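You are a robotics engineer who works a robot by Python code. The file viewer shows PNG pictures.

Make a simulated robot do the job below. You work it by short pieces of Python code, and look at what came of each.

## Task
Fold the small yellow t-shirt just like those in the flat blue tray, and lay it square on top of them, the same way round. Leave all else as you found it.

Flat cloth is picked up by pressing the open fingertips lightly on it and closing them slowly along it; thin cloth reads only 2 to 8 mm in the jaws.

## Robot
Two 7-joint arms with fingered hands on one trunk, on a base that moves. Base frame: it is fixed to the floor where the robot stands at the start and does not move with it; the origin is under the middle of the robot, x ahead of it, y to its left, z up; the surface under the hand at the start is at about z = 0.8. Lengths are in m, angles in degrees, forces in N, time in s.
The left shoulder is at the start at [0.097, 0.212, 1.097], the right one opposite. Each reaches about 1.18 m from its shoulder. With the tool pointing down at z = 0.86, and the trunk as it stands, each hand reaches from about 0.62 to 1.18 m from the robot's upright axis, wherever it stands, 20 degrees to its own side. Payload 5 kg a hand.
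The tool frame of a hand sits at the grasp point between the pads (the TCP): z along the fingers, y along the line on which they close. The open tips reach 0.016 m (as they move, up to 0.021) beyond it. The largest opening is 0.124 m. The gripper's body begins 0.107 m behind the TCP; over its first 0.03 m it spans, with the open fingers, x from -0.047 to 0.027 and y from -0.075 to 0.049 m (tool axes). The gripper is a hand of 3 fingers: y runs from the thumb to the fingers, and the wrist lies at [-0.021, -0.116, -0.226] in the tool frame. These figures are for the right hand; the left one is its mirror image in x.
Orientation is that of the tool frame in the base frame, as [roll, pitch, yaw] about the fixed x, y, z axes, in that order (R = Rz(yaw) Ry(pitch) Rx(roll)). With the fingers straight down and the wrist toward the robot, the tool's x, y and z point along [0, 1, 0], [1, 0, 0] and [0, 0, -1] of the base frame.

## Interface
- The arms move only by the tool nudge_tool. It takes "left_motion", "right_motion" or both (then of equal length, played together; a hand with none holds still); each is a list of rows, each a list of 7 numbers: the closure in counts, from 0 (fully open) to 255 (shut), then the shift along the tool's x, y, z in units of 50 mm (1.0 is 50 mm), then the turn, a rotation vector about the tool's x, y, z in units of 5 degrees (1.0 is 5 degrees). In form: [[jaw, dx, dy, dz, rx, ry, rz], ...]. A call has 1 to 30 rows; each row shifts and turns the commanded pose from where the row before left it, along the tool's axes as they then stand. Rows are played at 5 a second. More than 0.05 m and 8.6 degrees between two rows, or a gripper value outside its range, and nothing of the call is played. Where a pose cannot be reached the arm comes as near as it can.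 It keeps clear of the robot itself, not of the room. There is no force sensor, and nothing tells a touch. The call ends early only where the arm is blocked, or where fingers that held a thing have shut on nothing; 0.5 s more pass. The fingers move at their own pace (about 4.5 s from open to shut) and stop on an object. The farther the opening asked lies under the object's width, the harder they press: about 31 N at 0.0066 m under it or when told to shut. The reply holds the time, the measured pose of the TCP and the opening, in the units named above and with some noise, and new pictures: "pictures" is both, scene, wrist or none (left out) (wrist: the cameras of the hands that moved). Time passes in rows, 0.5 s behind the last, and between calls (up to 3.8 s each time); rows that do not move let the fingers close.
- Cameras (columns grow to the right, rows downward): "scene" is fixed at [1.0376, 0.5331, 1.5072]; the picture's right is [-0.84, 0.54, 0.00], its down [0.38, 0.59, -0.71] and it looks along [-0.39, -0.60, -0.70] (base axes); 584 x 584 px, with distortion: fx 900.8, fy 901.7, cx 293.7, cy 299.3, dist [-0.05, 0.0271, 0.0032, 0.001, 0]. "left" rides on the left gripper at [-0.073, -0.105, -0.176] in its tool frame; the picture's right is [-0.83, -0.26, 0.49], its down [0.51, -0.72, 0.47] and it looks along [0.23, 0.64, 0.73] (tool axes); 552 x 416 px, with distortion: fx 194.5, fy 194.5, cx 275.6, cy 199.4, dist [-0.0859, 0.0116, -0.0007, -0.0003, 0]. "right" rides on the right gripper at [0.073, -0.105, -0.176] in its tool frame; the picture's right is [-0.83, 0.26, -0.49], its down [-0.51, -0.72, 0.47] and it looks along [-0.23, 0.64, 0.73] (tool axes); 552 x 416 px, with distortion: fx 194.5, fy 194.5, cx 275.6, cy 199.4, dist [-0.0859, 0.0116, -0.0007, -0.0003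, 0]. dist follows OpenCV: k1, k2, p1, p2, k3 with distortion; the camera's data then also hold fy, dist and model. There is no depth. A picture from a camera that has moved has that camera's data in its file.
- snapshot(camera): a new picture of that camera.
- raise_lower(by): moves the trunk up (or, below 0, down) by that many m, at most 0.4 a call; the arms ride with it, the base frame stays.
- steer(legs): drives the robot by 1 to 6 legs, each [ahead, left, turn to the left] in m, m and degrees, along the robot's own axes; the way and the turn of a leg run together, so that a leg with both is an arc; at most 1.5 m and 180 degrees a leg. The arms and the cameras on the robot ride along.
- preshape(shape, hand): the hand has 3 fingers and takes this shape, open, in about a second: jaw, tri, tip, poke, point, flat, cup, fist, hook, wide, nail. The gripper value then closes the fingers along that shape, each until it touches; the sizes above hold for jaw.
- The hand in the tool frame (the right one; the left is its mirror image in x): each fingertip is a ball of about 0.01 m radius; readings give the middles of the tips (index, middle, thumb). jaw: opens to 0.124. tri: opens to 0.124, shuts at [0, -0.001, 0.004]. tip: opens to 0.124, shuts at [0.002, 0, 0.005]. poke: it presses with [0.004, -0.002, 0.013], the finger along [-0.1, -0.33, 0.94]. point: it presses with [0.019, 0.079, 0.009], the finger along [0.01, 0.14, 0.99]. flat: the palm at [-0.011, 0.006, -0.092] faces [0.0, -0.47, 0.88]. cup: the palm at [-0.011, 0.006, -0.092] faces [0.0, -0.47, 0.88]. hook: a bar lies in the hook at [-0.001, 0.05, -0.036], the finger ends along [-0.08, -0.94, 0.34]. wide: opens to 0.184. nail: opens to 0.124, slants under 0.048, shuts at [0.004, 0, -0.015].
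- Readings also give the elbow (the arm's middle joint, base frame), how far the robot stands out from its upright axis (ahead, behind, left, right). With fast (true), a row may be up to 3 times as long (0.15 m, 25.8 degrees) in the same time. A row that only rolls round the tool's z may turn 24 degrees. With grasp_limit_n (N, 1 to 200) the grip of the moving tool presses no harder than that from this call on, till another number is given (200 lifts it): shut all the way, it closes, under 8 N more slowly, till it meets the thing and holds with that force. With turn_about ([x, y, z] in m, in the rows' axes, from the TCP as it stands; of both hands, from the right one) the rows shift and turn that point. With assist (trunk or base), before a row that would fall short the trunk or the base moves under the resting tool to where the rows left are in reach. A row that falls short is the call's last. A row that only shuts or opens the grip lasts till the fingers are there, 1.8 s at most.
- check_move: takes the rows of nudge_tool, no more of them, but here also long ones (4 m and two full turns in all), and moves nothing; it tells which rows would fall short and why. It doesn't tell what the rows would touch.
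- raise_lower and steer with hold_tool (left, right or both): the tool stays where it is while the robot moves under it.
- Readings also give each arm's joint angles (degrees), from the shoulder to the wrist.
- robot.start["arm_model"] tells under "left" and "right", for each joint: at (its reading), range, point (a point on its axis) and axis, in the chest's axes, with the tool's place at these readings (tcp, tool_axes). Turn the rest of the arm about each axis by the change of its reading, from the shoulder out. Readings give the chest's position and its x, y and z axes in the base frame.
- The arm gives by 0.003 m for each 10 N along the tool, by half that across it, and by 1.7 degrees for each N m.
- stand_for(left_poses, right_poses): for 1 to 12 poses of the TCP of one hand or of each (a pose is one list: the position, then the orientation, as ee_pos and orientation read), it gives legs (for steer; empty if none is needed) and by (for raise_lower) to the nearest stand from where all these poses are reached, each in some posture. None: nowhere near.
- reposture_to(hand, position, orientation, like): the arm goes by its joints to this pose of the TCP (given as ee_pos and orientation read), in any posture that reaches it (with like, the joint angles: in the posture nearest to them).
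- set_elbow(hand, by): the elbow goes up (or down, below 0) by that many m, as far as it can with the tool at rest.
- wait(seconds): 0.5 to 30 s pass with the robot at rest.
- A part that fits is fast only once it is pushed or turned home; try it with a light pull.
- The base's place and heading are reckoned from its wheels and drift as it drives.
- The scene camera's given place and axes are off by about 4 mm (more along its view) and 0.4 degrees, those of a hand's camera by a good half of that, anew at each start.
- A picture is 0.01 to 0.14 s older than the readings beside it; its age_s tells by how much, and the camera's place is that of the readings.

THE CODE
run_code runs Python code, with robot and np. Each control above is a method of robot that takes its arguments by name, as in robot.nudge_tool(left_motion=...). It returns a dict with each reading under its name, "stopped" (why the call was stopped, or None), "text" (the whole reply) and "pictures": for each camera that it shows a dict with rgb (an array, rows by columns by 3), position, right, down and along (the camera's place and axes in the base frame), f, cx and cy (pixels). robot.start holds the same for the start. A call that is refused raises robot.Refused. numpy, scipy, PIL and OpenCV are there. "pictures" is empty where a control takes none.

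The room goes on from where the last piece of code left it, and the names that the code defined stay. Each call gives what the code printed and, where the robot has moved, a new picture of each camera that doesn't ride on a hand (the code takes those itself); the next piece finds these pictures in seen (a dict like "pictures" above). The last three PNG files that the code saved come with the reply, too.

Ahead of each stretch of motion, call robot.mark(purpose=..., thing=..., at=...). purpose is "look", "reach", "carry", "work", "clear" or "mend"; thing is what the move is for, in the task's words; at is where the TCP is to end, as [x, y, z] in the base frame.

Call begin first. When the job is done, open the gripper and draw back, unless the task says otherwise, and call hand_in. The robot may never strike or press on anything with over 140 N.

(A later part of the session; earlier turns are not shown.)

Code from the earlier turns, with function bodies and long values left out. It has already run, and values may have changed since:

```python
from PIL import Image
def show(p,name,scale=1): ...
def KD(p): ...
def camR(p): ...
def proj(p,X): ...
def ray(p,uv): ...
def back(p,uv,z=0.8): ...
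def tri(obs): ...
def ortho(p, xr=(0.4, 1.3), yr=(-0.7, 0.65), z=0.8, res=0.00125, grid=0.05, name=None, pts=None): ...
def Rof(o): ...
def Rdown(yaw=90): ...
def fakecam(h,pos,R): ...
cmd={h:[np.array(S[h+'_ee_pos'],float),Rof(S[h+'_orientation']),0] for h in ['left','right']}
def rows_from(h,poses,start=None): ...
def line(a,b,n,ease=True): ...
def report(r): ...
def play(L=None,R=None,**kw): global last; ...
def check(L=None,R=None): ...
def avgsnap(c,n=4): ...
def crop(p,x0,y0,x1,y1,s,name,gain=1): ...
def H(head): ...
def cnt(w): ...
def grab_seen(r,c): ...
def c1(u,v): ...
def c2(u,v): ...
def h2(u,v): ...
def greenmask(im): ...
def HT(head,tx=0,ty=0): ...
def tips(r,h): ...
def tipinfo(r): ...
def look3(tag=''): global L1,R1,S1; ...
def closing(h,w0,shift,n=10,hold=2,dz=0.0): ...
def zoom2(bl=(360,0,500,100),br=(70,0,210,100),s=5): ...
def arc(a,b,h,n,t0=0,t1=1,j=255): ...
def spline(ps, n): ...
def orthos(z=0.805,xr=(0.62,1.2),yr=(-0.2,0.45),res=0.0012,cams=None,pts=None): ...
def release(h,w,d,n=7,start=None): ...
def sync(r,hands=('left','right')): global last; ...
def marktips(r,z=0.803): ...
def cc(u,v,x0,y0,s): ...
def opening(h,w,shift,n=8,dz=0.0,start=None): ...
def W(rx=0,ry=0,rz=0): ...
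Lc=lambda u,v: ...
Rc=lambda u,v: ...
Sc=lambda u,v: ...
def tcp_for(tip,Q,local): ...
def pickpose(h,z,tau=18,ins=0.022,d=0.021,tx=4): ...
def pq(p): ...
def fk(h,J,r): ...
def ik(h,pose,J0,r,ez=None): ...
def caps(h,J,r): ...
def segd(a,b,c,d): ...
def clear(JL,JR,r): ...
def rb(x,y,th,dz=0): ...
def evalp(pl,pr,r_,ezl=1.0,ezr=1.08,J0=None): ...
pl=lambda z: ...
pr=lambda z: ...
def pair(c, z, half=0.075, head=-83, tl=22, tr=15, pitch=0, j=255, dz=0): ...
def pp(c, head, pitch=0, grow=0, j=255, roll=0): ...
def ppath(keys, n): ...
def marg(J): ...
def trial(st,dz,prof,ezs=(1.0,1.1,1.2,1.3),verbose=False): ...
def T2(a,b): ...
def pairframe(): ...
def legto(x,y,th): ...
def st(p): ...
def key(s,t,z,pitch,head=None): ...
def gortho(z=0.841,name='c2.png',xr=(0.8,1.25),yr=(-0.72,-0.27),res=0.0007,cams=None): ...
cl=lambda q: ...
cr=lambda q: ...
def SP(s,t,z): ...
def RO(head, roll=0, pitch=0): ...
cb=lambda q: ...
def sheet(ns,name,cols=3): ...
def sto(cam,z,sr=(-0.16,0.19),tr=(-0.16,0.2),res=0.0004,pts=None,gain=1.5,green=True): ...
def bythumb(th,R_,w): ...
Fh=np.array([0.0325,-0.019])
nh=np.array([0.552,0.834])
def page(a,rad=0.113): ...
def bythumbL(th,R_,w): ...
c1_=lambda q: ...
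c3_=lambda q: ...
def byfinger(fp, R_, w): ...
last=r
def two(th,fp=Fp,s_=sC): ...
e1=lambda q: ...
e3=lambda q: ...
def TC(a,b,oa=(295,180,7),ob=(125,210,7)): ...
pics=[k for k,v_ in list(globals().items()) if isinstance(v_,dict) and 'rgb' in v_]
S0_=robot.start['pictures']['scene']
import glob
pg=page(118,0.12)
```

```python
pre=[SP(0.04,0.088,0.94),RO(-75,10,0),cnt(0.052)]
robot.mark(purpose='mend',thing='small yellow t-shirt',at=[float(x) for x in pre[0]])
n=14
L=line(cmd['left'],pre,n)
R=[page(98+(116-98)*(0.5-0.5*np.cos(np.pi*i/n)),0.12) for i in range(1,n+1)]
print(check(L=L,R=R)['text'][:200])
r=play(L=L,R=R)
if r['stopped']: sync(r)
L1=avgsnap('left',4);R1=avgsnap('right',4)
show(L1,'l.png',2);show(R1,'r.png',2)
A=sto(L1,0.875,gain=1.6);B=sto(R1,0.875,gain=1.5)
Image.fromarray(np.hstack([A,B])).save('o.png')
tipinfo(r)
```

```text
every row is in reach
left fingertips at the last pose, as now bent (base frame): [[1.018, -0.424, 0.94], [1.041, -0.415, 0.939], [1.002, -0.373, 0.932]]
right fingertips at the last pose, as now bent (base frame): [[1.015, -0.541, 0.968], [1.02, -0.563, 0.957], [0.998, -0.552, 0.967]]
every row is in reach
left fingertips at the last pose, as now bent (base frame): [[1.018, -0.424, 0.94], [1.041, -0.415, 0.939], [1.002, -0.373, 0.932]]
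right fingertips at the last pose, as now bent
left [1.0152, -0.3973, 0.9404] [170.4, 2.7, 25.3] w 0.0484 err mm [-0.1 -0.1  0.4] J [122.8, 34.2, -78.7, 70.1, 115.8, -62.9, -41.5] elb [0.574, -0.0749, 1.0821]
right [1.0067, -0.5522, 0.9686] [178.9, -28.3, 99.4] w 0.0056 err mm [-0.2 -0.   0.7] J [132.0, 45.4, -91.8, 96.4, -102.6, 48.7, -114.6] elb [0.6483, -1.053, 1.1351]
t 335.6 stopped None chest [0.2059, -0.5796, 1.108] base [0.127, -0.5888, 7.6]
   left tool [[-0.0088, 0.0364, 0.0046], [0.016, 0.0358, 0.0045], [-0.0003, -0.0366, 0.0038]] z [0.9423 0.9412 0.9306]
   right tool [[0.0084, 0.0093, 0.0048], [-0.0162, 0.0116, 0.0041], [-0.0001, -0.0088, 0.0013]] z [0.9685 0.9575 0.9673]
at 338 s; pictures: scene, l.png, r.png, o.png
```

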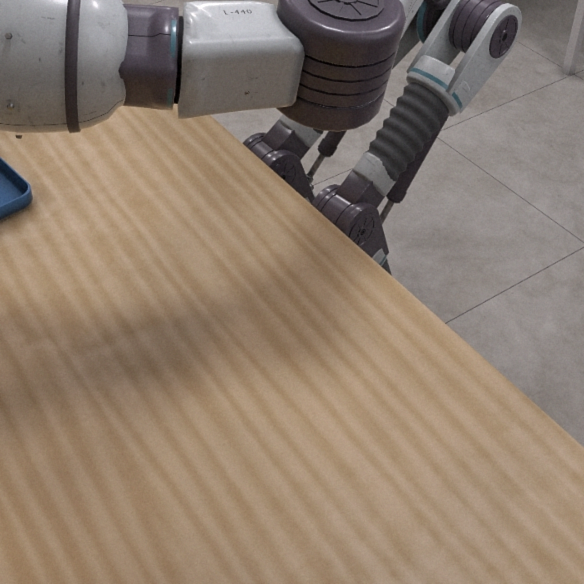

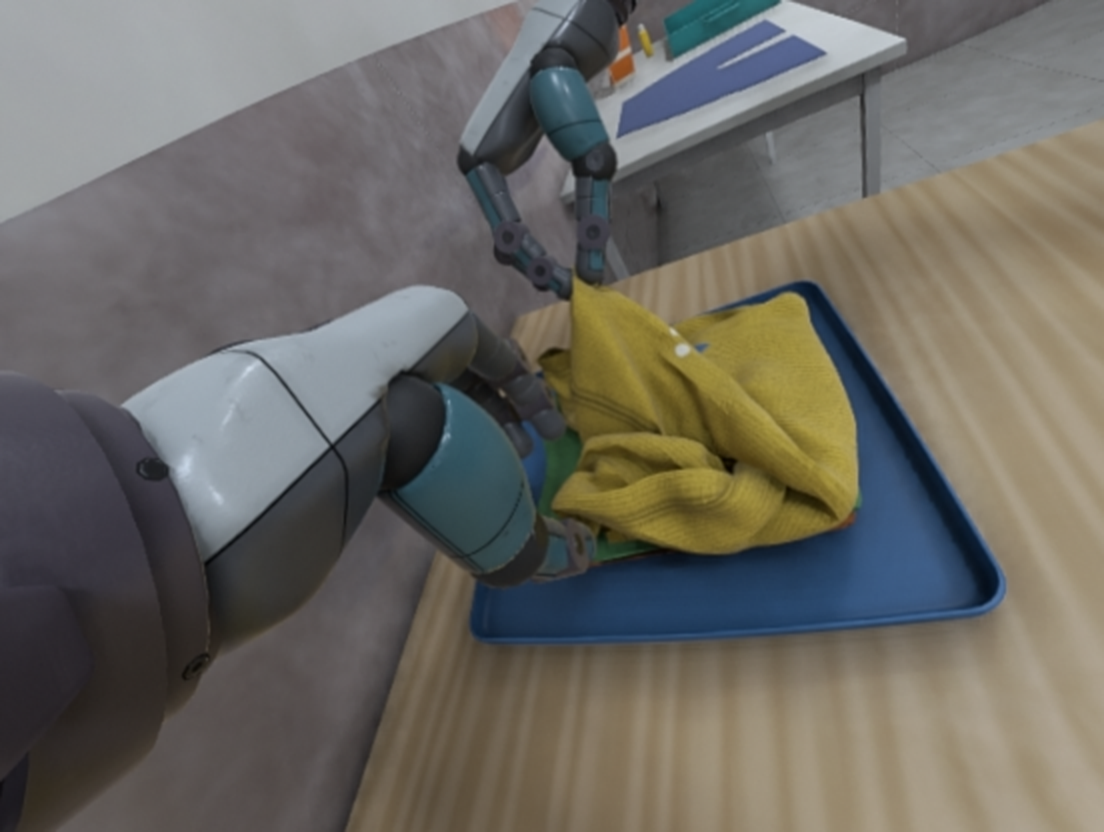

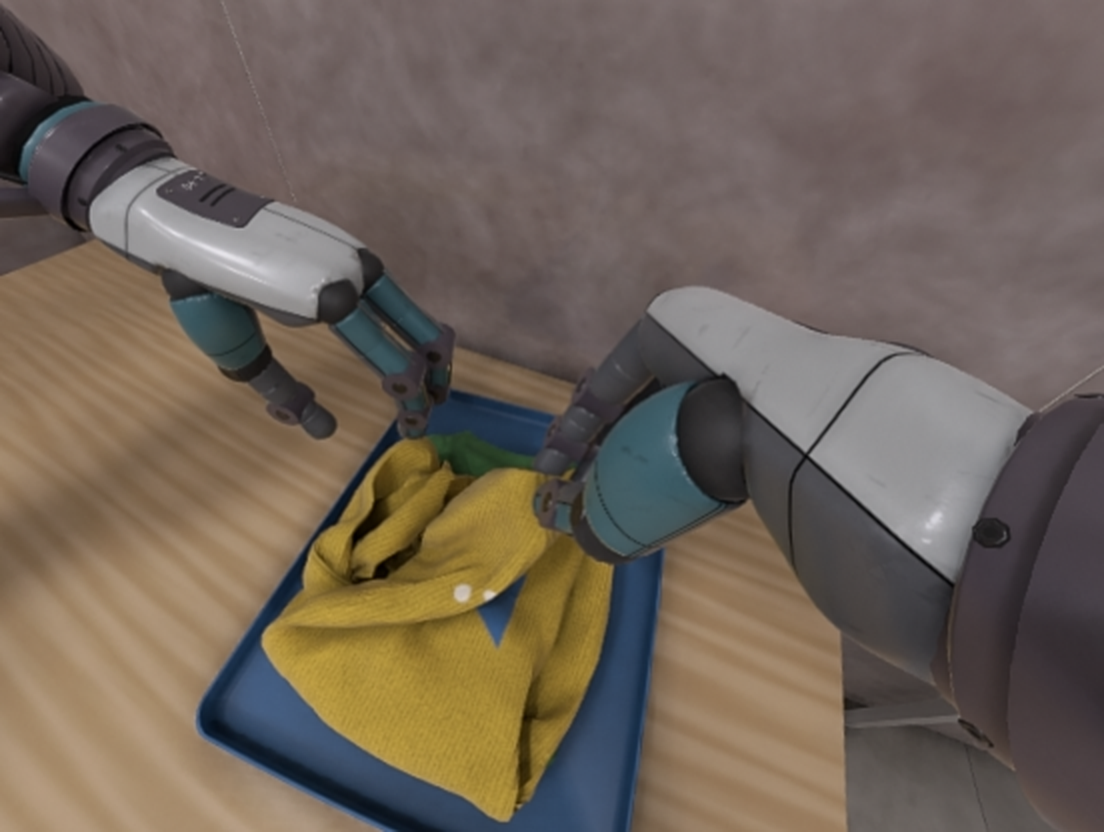

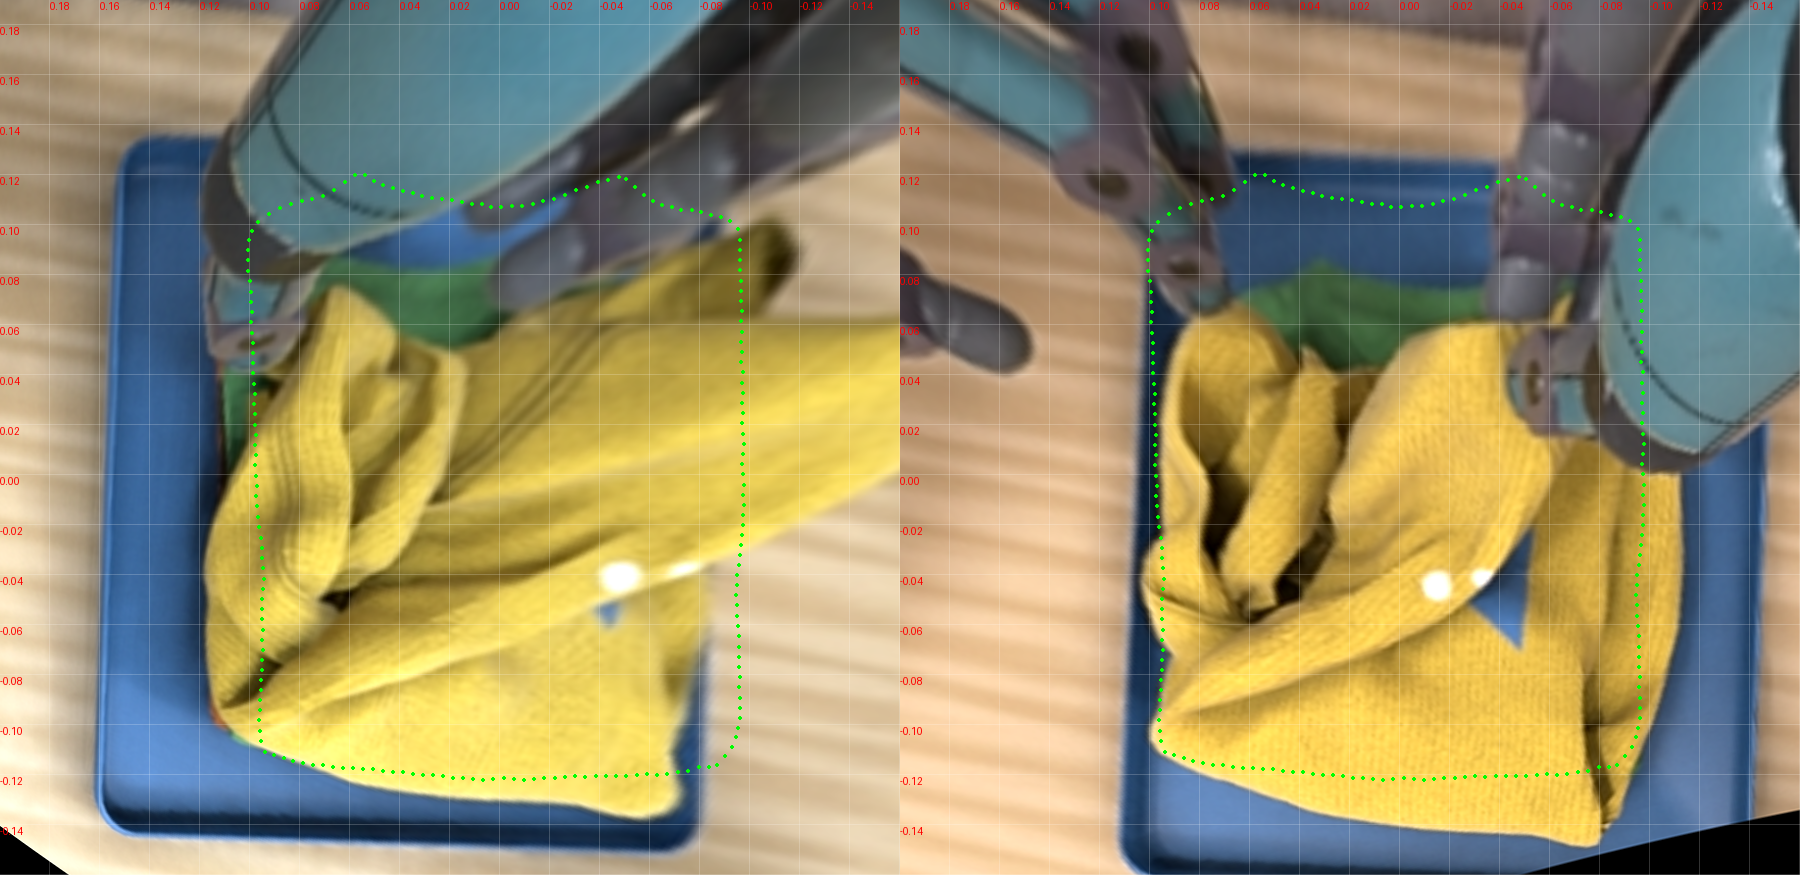

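```python
L1=avgsnap('left',6);R1=avgsnap('right',6)
crop(L1,255,160,440,300,6,'l.png',gain=1.6)
crop(R1,125,200,275,340,7,'r.png',gain=1.4)
print(st(L1['position']),L1['position'][2],st(R1['position']),R1['position'][2])
```

```text
[-0.0579  0.1992] 1.0984999999999998 [-0.1049 -0.0791] 1.1551
at 345 s; pictures: l.png, r.png
```

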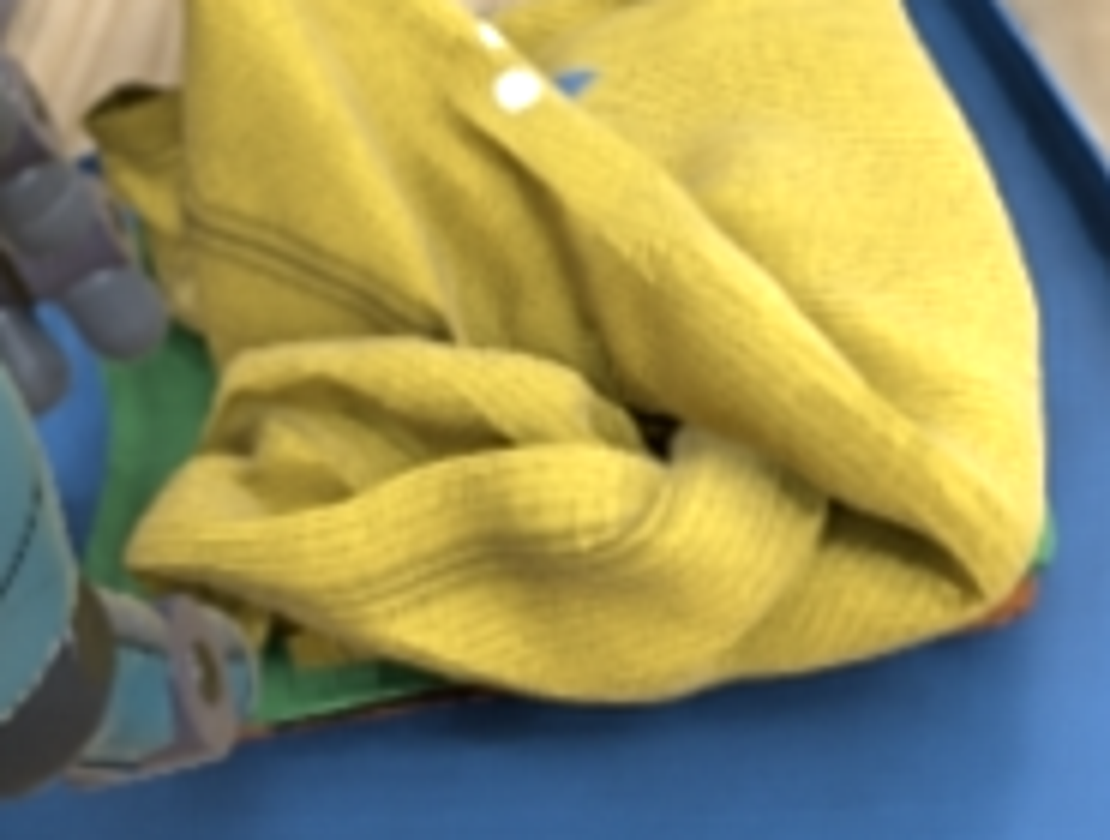

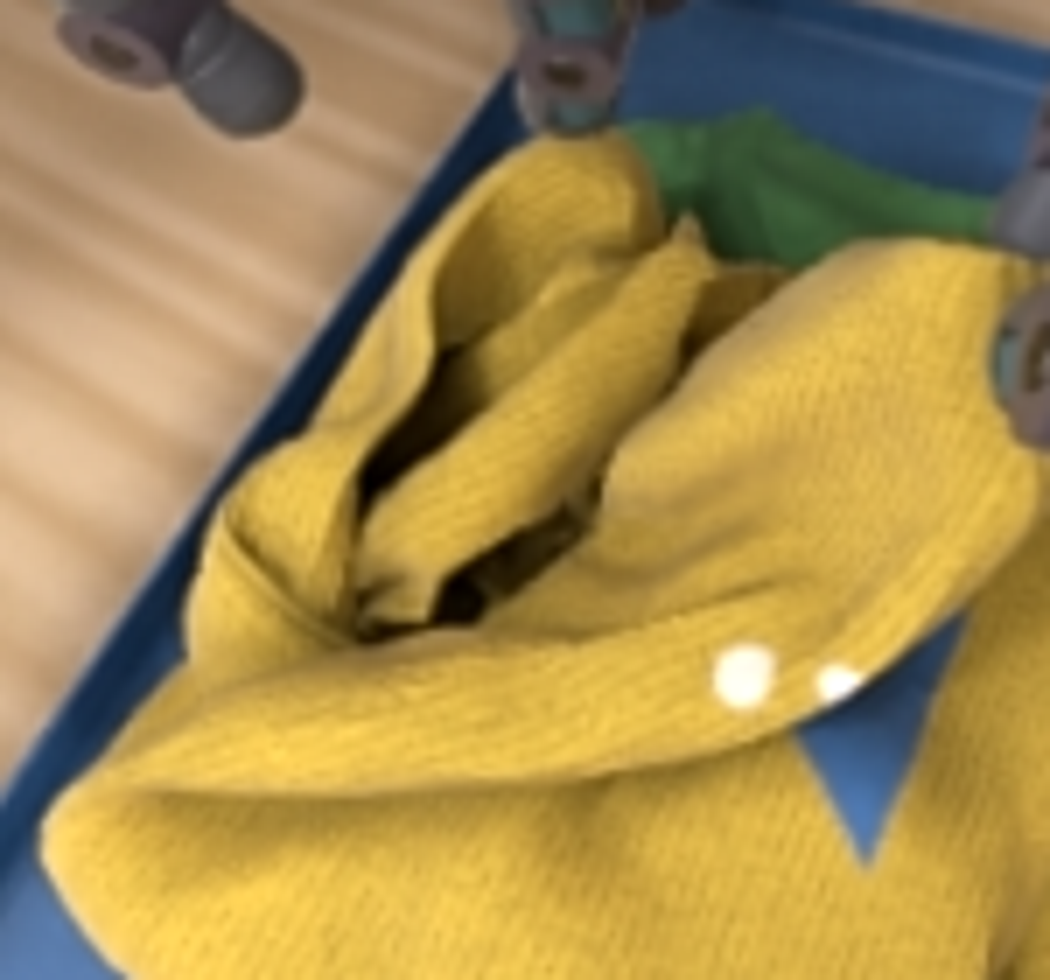

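```python
oa=(255,160,6);ob=(125,200,7)
for n,a,b in [('corner top',(135,560),(585,135)),('hem down',(195,460),(655,215)),('ridge end',(235,360),(700,255)),('edge mid',(400,478),(435,340)),('edge2',(300,515),(445,235)),('seam bend',(600,545),(228,520)),('bump',(270,425),(575,265)),('dot',(517,90),(745,677)),('foldcorner',(995,590),(50,830))]:
    print(n,*TC(a,b,oa,ob))
for z in (0.88,0.89):
    A=sto(L1,z,sr=(-0.07,0.1),tr=(-0.02,0.14),res=0.00025,gain=1.6,green=False);B=sto(R1,z,sr=(-0.07,0.1),tr=(-0.02,0.14),res=0.00025,gain=1.4,green=False)
    Image.fromarray(np.hstack([A,B])).save('c%d.png'%(1 if z==0.88 else 2))
```

```text
corner top [0.0665 0.0703 0.8797] [2.1 1.7]
hem down [0.0519 0.045  0.8767] [2.4 2.1]
ridge end [0.0375 0.0259 0.8869] [1.4 1.4]
edge mid [-0.0002  0.0707  0.89  ] [1.  0.9]
edge2 [0.0202 0.0779 0.8968] [0.7 0.5]
seam bend [-0.041   0.0931  0.8856] [6. 5.]
bump [0.0265 0.0503 0.8905] [2.1 1.9]
dot [-0.0459 -0.0206  0.8984] [2.5 3. ]
foldcorner [-0.102   0.1054  0.8612] [4.6 4. ]
at 345 s; pictures: c1.png, c2.png
```

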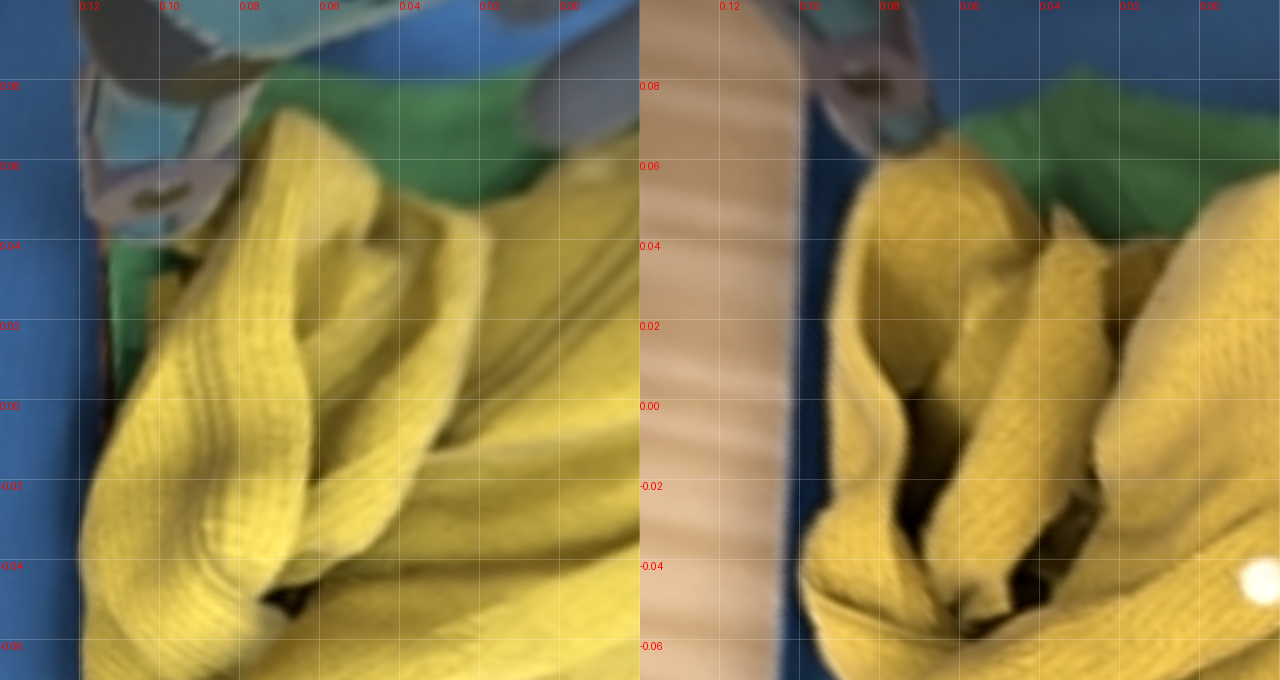

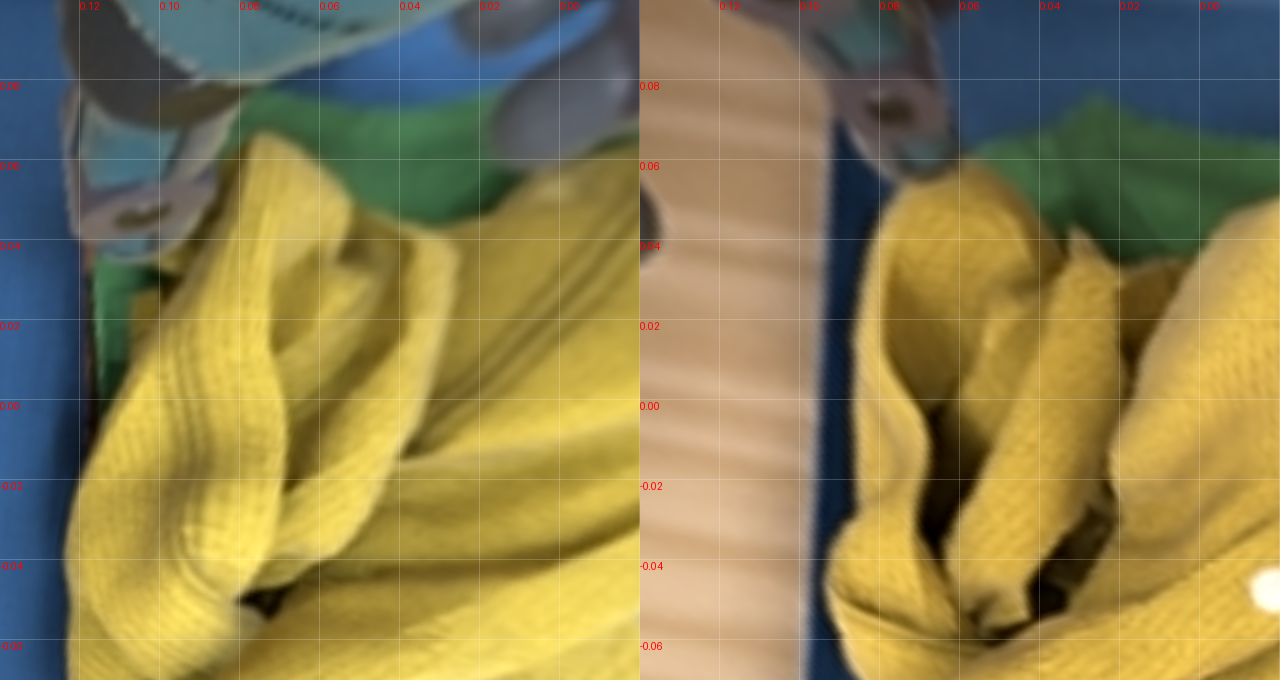

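```python
Rg=RO(-78,10,0)
g=[SP(0.036,0.079,0.882),Rg,cnt(0.040)]
robot.mark(purpose='mend',thing='small yellow t-shirt',at=[float(x) for x in g[0]])
L=line(cmd['left'],g,8)
r=play(L=L)
if r['stopped']: sync(r,hands=('left',))
L1=avgsnap('left',3);R1=avgsnap('right',3)
crop(L1,220,130,460,320,4,'l.png',gain=1.6)
crop(R1,125,180,285,340,6,'r.png',gain=1.4)
print(st(tips(r,'left')));tipinfo(r)
```

```text
left [1.0131, -0.4064, 0.8829] [170.3, 2.2, 22.5] w 0.0367 err mm [0.1 0.4 0.9] J [119.0, 33.5, -79.0, 69.9, 115.8, -61.0, -46.1] elb [0.5759, -0.08, 1.0519]
right [1.0067, -0.5521, 0.9687] [178.9, -28.3, 99.4] w 0.0056 err mm [-0.2  0.1  0.8] J [132.2, 45.4, -91.8, 96.4, -102.5, 48.9, -114.6] elb [0.648, -1.053, 1.134]
t 346.9 stopped None chest [0.2062, -0.5796, 1.1066] base [0.127, -0.5888, 7.6]
[[0.0343 0.047 ]
 [0.0588 0.0529]
 [0.0293 0.1071]]
   left tool [[-0.0086, 0.0308, 0.0052], [0.0167, 0.0301, 0.0055], [-0.0006, -0.0297, 0.0041]] z [0.8833 0.8819 0.8739]
   right tool [[0.0084, 0.0093, 0.0048], [-0.0162, 0.0116, 0.0041], [-0.0001, -0.0088, 0.0013]] z [0.9686 0.9576 0.9674]
at 349 s; pictures: scene, l.png, r.png
```

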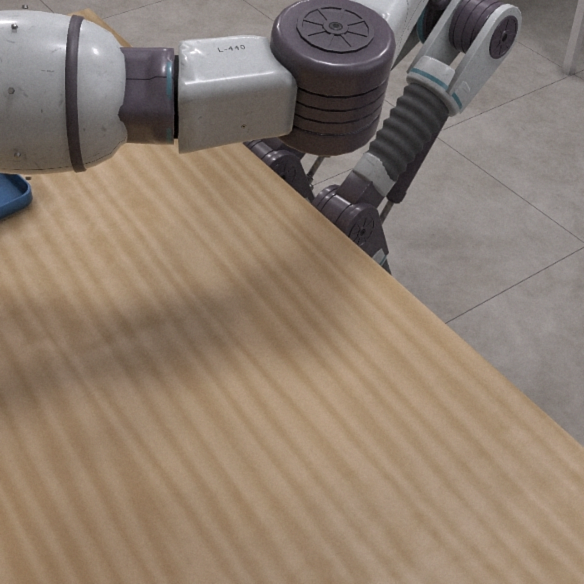

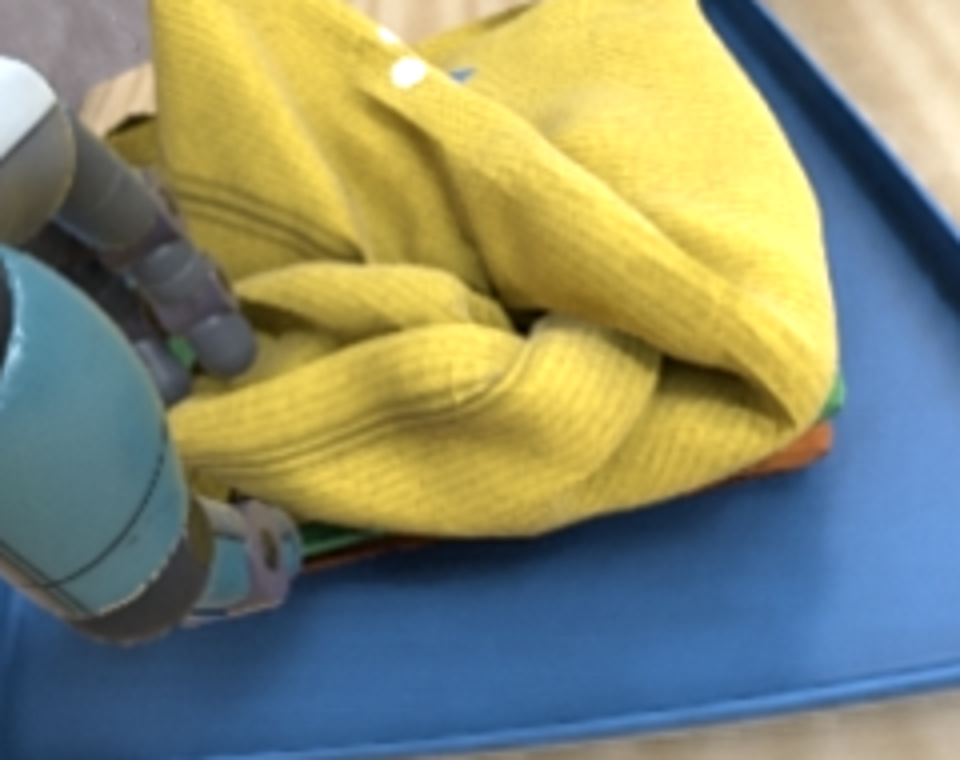

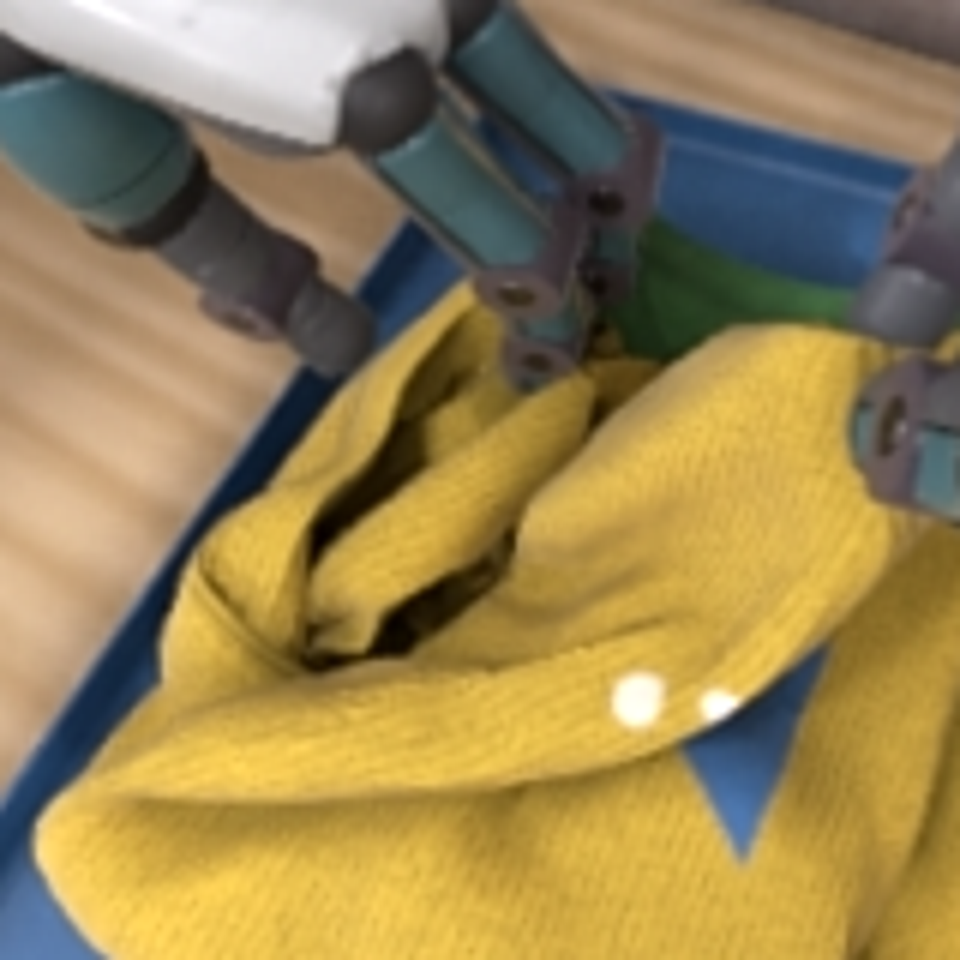

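```python
g2=SP(0.037,0.078,0.879)
p=cmd['left']
ws=(0.034,0.028,0.022,0.016,0.010)
L=[[p[0]+(g2-p[0])*min(1,(i+1)/3),p[1],cnt(w)] for i,w in enumerate(ws)]+[[g2,p[1],255]]*3
r=play(L=L)
if r['stopped']: sync(r,hands=('left',))
L1=avgsnap('left',3);R1=avgsnap('right',3)
crop(L1,220,130,460,320,4,'l.png',gain=1.6)
crop(R1,125,180,285,340,6,'r.png',gain=1.4)
print(st(tips(r,'left')));tipinfo(r)
```

```text
left [1.0142, -0.4073, 0.88] [170.3, 2.2, 22.5] w 0.0039 err mm [0.  0.3 1. ] J [118.7, 33.4, -78.9, 69.7, 115.7, -60.9, -46.3] elb [0.5772, -0.0811, 1.051]
right [1.0067, -0.5522, 0.9687] [178.9, -28.3, 99.4] w 0.0056 err mm [-0.2 -0.   0.8] J [132.2, 45.4, -91.8, 96.4, -102.5, 48.9, -114.6] elb [0.648, -1.053, 1.134]
t 352.6 stopped None chest [0.2063, -0.5797, 1.1066] base [0.127, -0.5888, 7.6]
[[0.0297 0.0635]
 [0.0537 0.0746]
 [0.0343 0.0836]]
   left tool [[-0.0102, 0.0123, 0.0044], [0.0155, 0.0068, 0.0017], [-0.0015, -0.006, 0.0009]] z [0.8781 0.8789 0.8782]
   right tool [[0.0084, 0.0093, 0.0048], [-0.0162, 0.0116, 0.0041], [-0.0001, -0.0088, 0.0013]] z [0.9686 0.9576 0.9674]
at 353 s; pictures: scene, l.png, r.png
```

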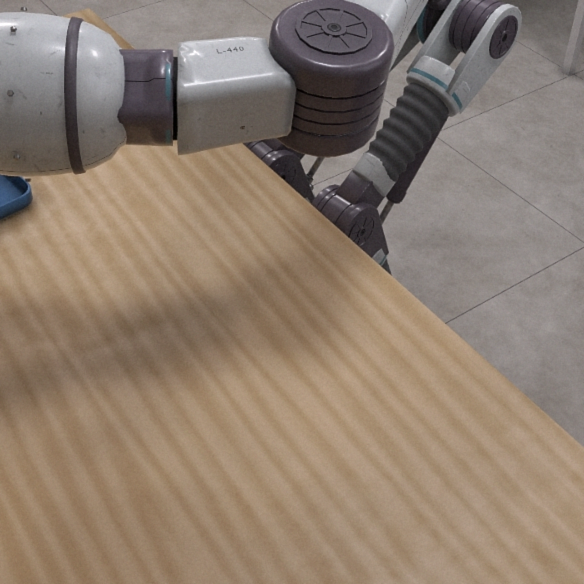

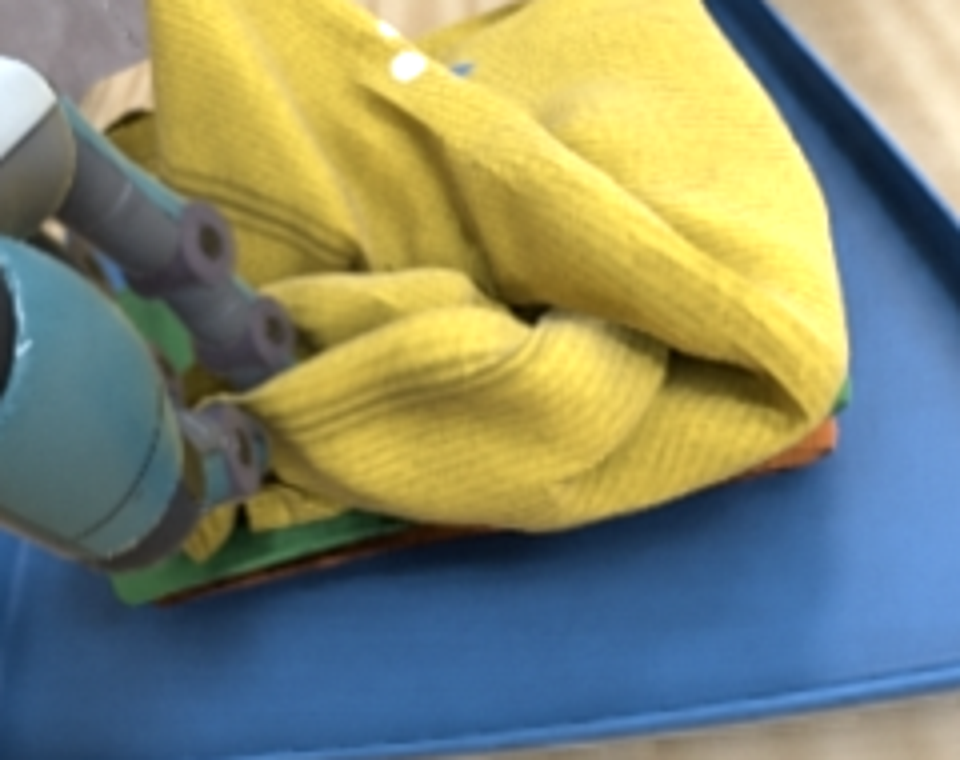

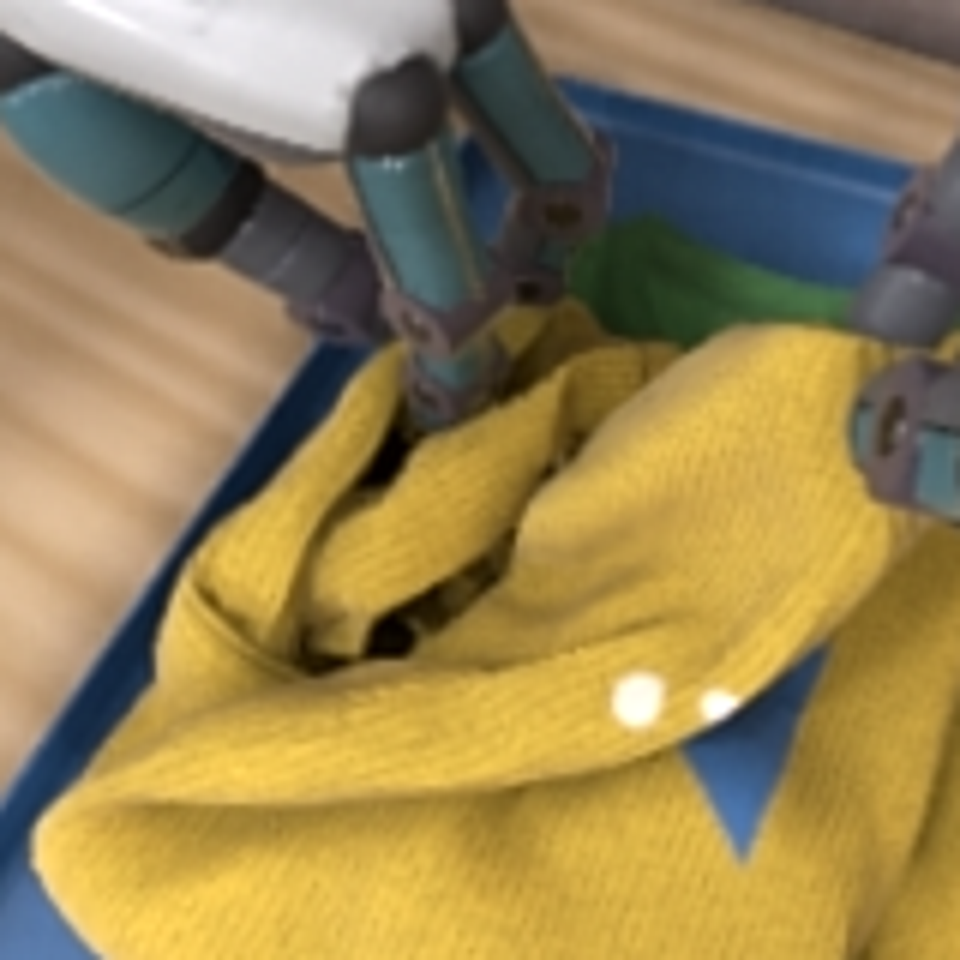

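```python
tgt=[SP(0.026,0.118,0.932),RO(-76,18,0),255]
robot.mark(purpose='mend',thing='small yellow t-shirt',at=[float(x) for x in tgt[0]])
L=line(cmd['left'],tgt,9)
r=play(L=L)
if r['stopped']: sync(r,hands=('left',))
def lk(z=0.865):
    global L1,R1
    L1=avgsnap('left',3);R1=avgsnap('right',3)
    crop(L1,220,110,480,340,4,'l.png',gain=1.6)
    crop(R1,90,160,340,415,4,'r.png',gain=1.4)
    A=sto(L1,z,gain=1.6);B=sto(R1,z,gain=1.5)
    Image.fromarray(np.hstack([A,B])).save('o.png')
lk();tipinfo(r)
```

```text
left [0.9961, -0.3702, 0.9334] [162.4, 4.4, 23.6] w 0.0 err mm [0.  0.  1.4] J [117.9, 39.3, -74.0, 73.1, 122.1, -60.9, -47.5] elb [0.544, -0.0419, 1.0499]
right [1.0067, -0.5521, 0.9687] [178.9, -28.3, 99.4] w 0.0056 err mm [-0.2  0.1  0.8] J [132.2, 45.4, -91.7, 96.4, -102.5, 48.9, -114.6] elb [0.648, -1.053, 1.134]
t 355.1 stopped None chest [0.2062, -0.5796, 1.1058] base [0.127, -0.5888, 7.6]
   left tool [[-0.0191, 0.0062, 0.0055], [0.0161, 0.0063, 0.0031], [-0.002, -0.002, 0.0008]] z [0.9315 0.9311 0.9322]
   right tool [[0.0084, 0.0093, 0.0048], [-0.0162, 0.0116, 0.0041], [-0.0001, -0.0088, 0.0013]] z [0.9686 0.9576 0.9674]
at 355 s; pictures: scene, l.png, r.png, o.png
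```

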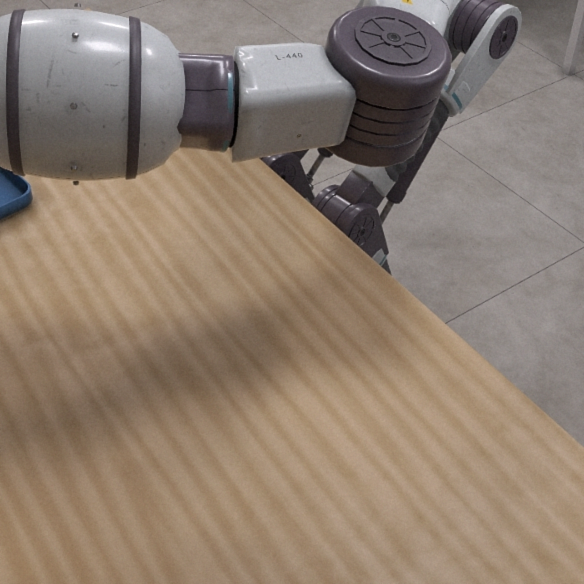

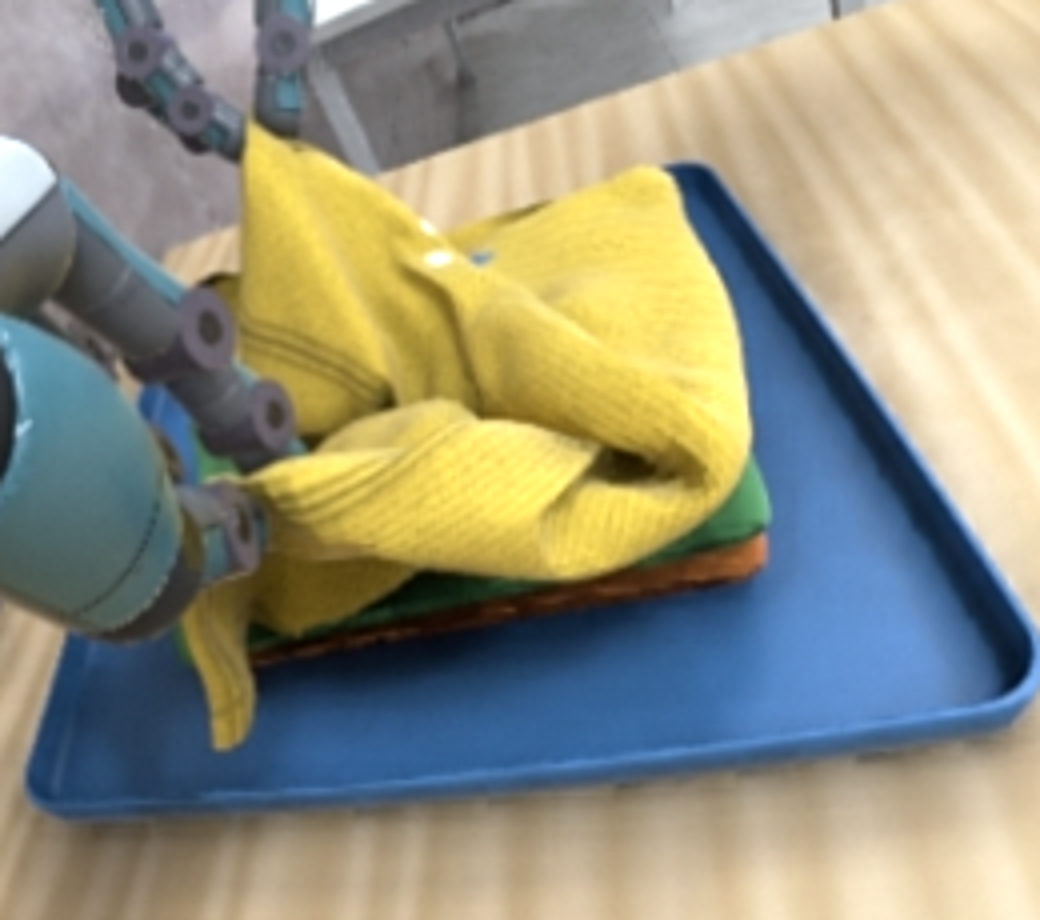

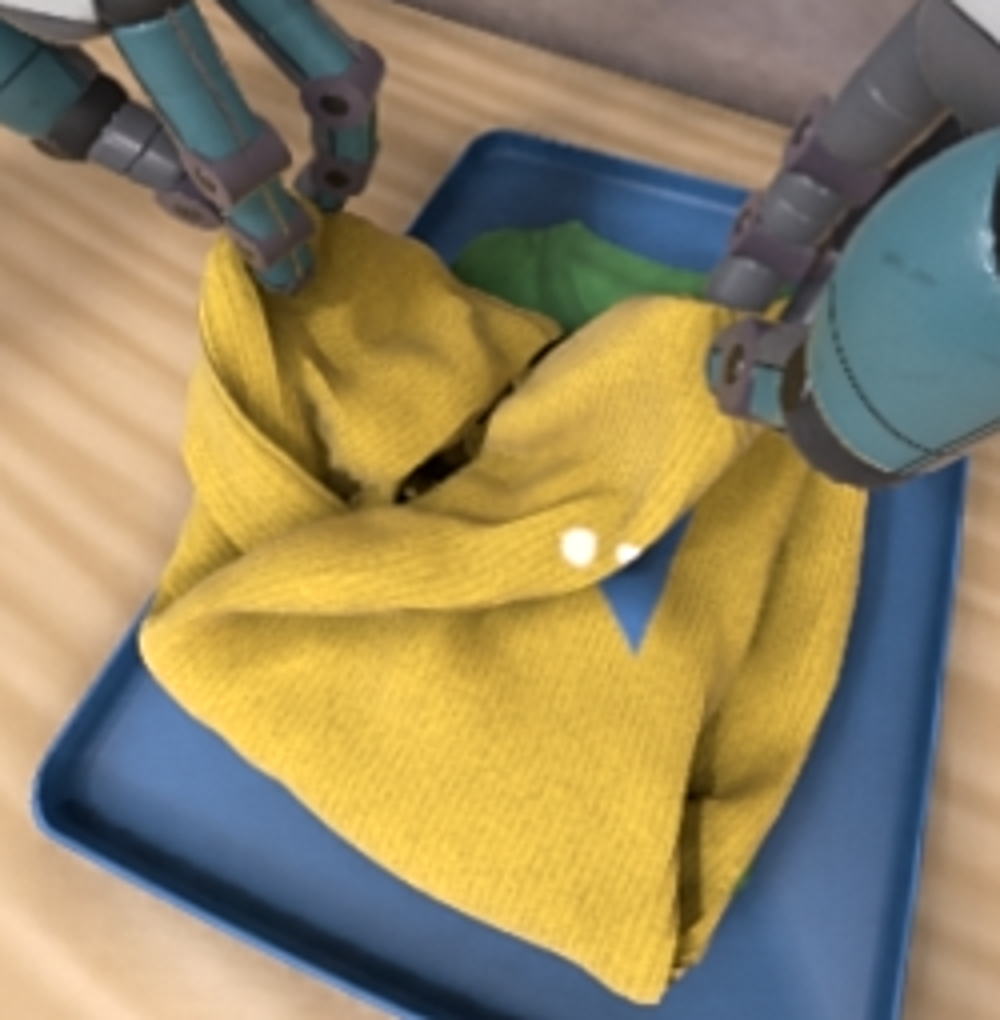

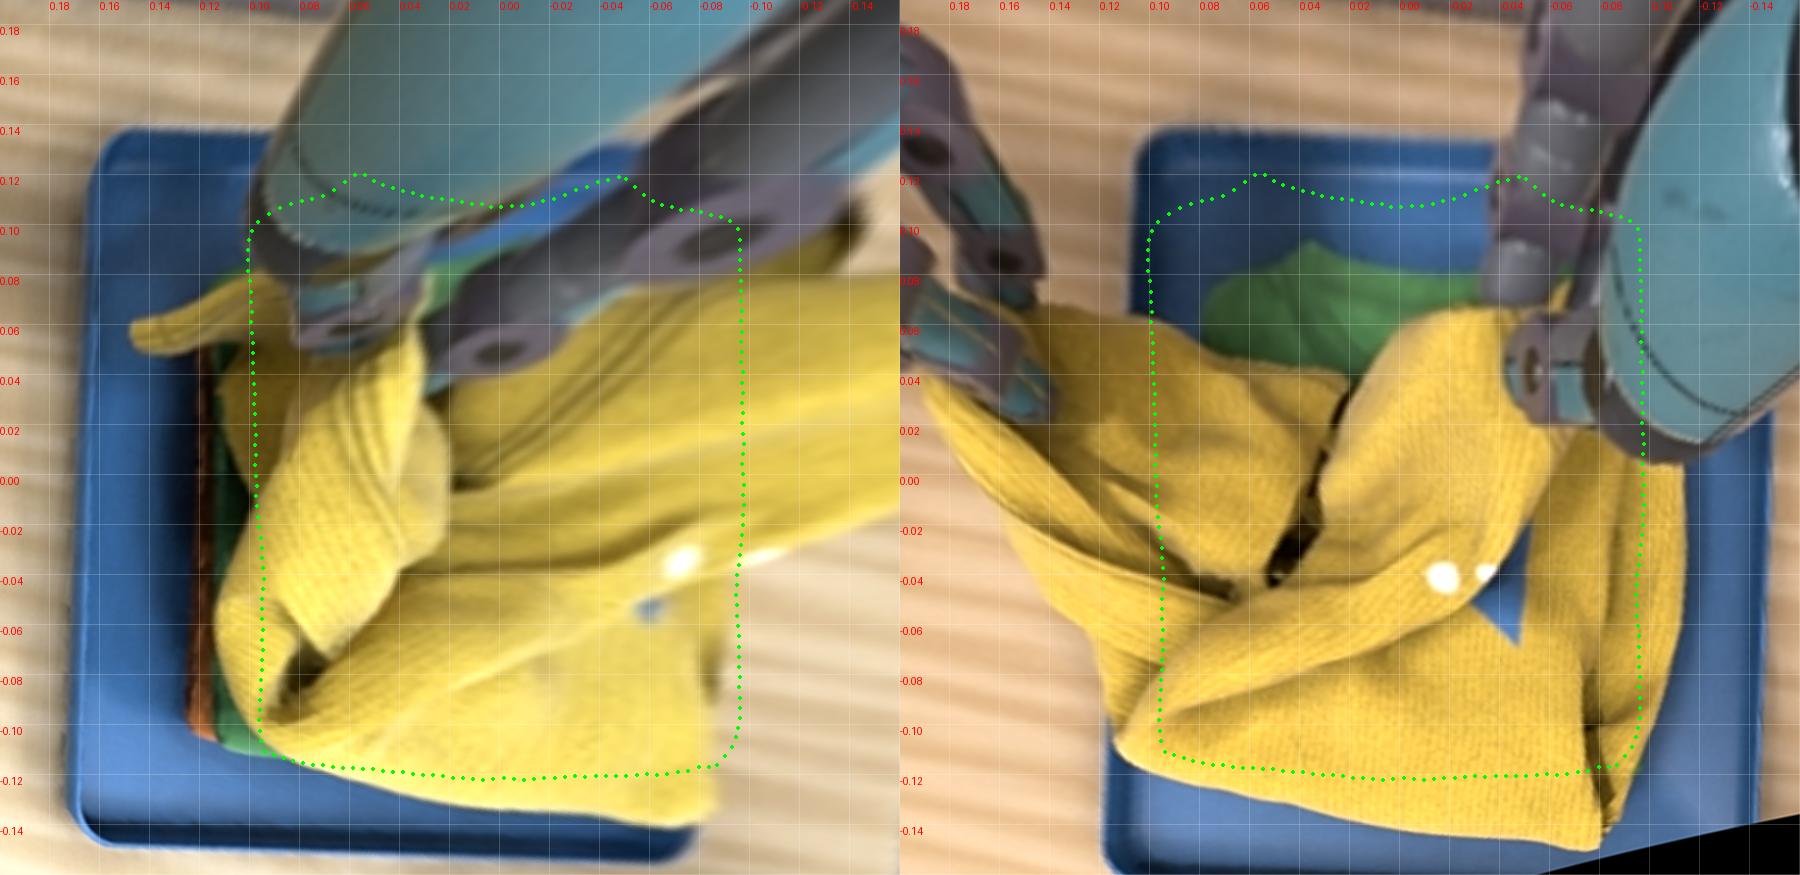

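```python
ps=[cmd['left'],[SP(0.022,0.085,0.936),RO(-77,11,0),255],[SP(0.021,0.048,0.922),RO(-78,4,0),255],[SP(0.022,0.026,0.897),RO(-78,0,0),255],[SP(0.023,0.018,0.876),RO(-78,-2,0),255]]
for p in ps[1:]: print(evalp(p,cmd['right'],last,1.05,1.135)[2])
L=spline(ps,14)
print(check(L=L)['stopped'])
```

```text
JL [118.  35. -71.  74. 111. -65. -40.] JR [ 132.   45.  -92.   96. -102.   49. -114.] elL [ 0.57 -0.07  1.05] elR [ 0.65 -1.05  1.13] err 0.000 0.000 [(0.088, 'fing', 'fing'), (0.101, 'hand', 'fing')]
JL [118.  30. -71.  72. 103. -69. -36.] JR [ 132.   45.  -92.   96. -102.   49. -114.] elL [ 0.59 -0.11  1.05] elR [ 0.65 -1.05  1.13] err 0.000 0.000 [(0.041, 'fing', 'fing'), (0.052, 'hand', 'fing')]
JL [119.  27. -74.  71. 100. -69. -35.] JR [ 132.   45.  -92.   96. -102.   49. -114.] elL [ 0.61 -0.13  1.05] elR [ 0.65 -1.05  1.13] err 0.000 0.000 [(0.011, 'fing', 'fing'), (0.018, 'hand', 'fing')]
JL [119.  26. -76.  70.  99. -68. -34.] JR [ 132.   45.  -92.   96. -102.   49. -114.] elL [ 0.61 -0.13  1.05] elR [ 0.65 -1.05  1.13] err 0.000 0.000 [(0.003, 'fing', 'fing'), (0.006, 'hand', 'fing')]
every row is in reach
left fingertips at the last pose, as now bent (base frame): [[0.996, -0.481, 0.872], [1.029, -0.468, 0.874], [1.009, -0.468, 0.876]]
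None
at 355 s; pictures: scene
```

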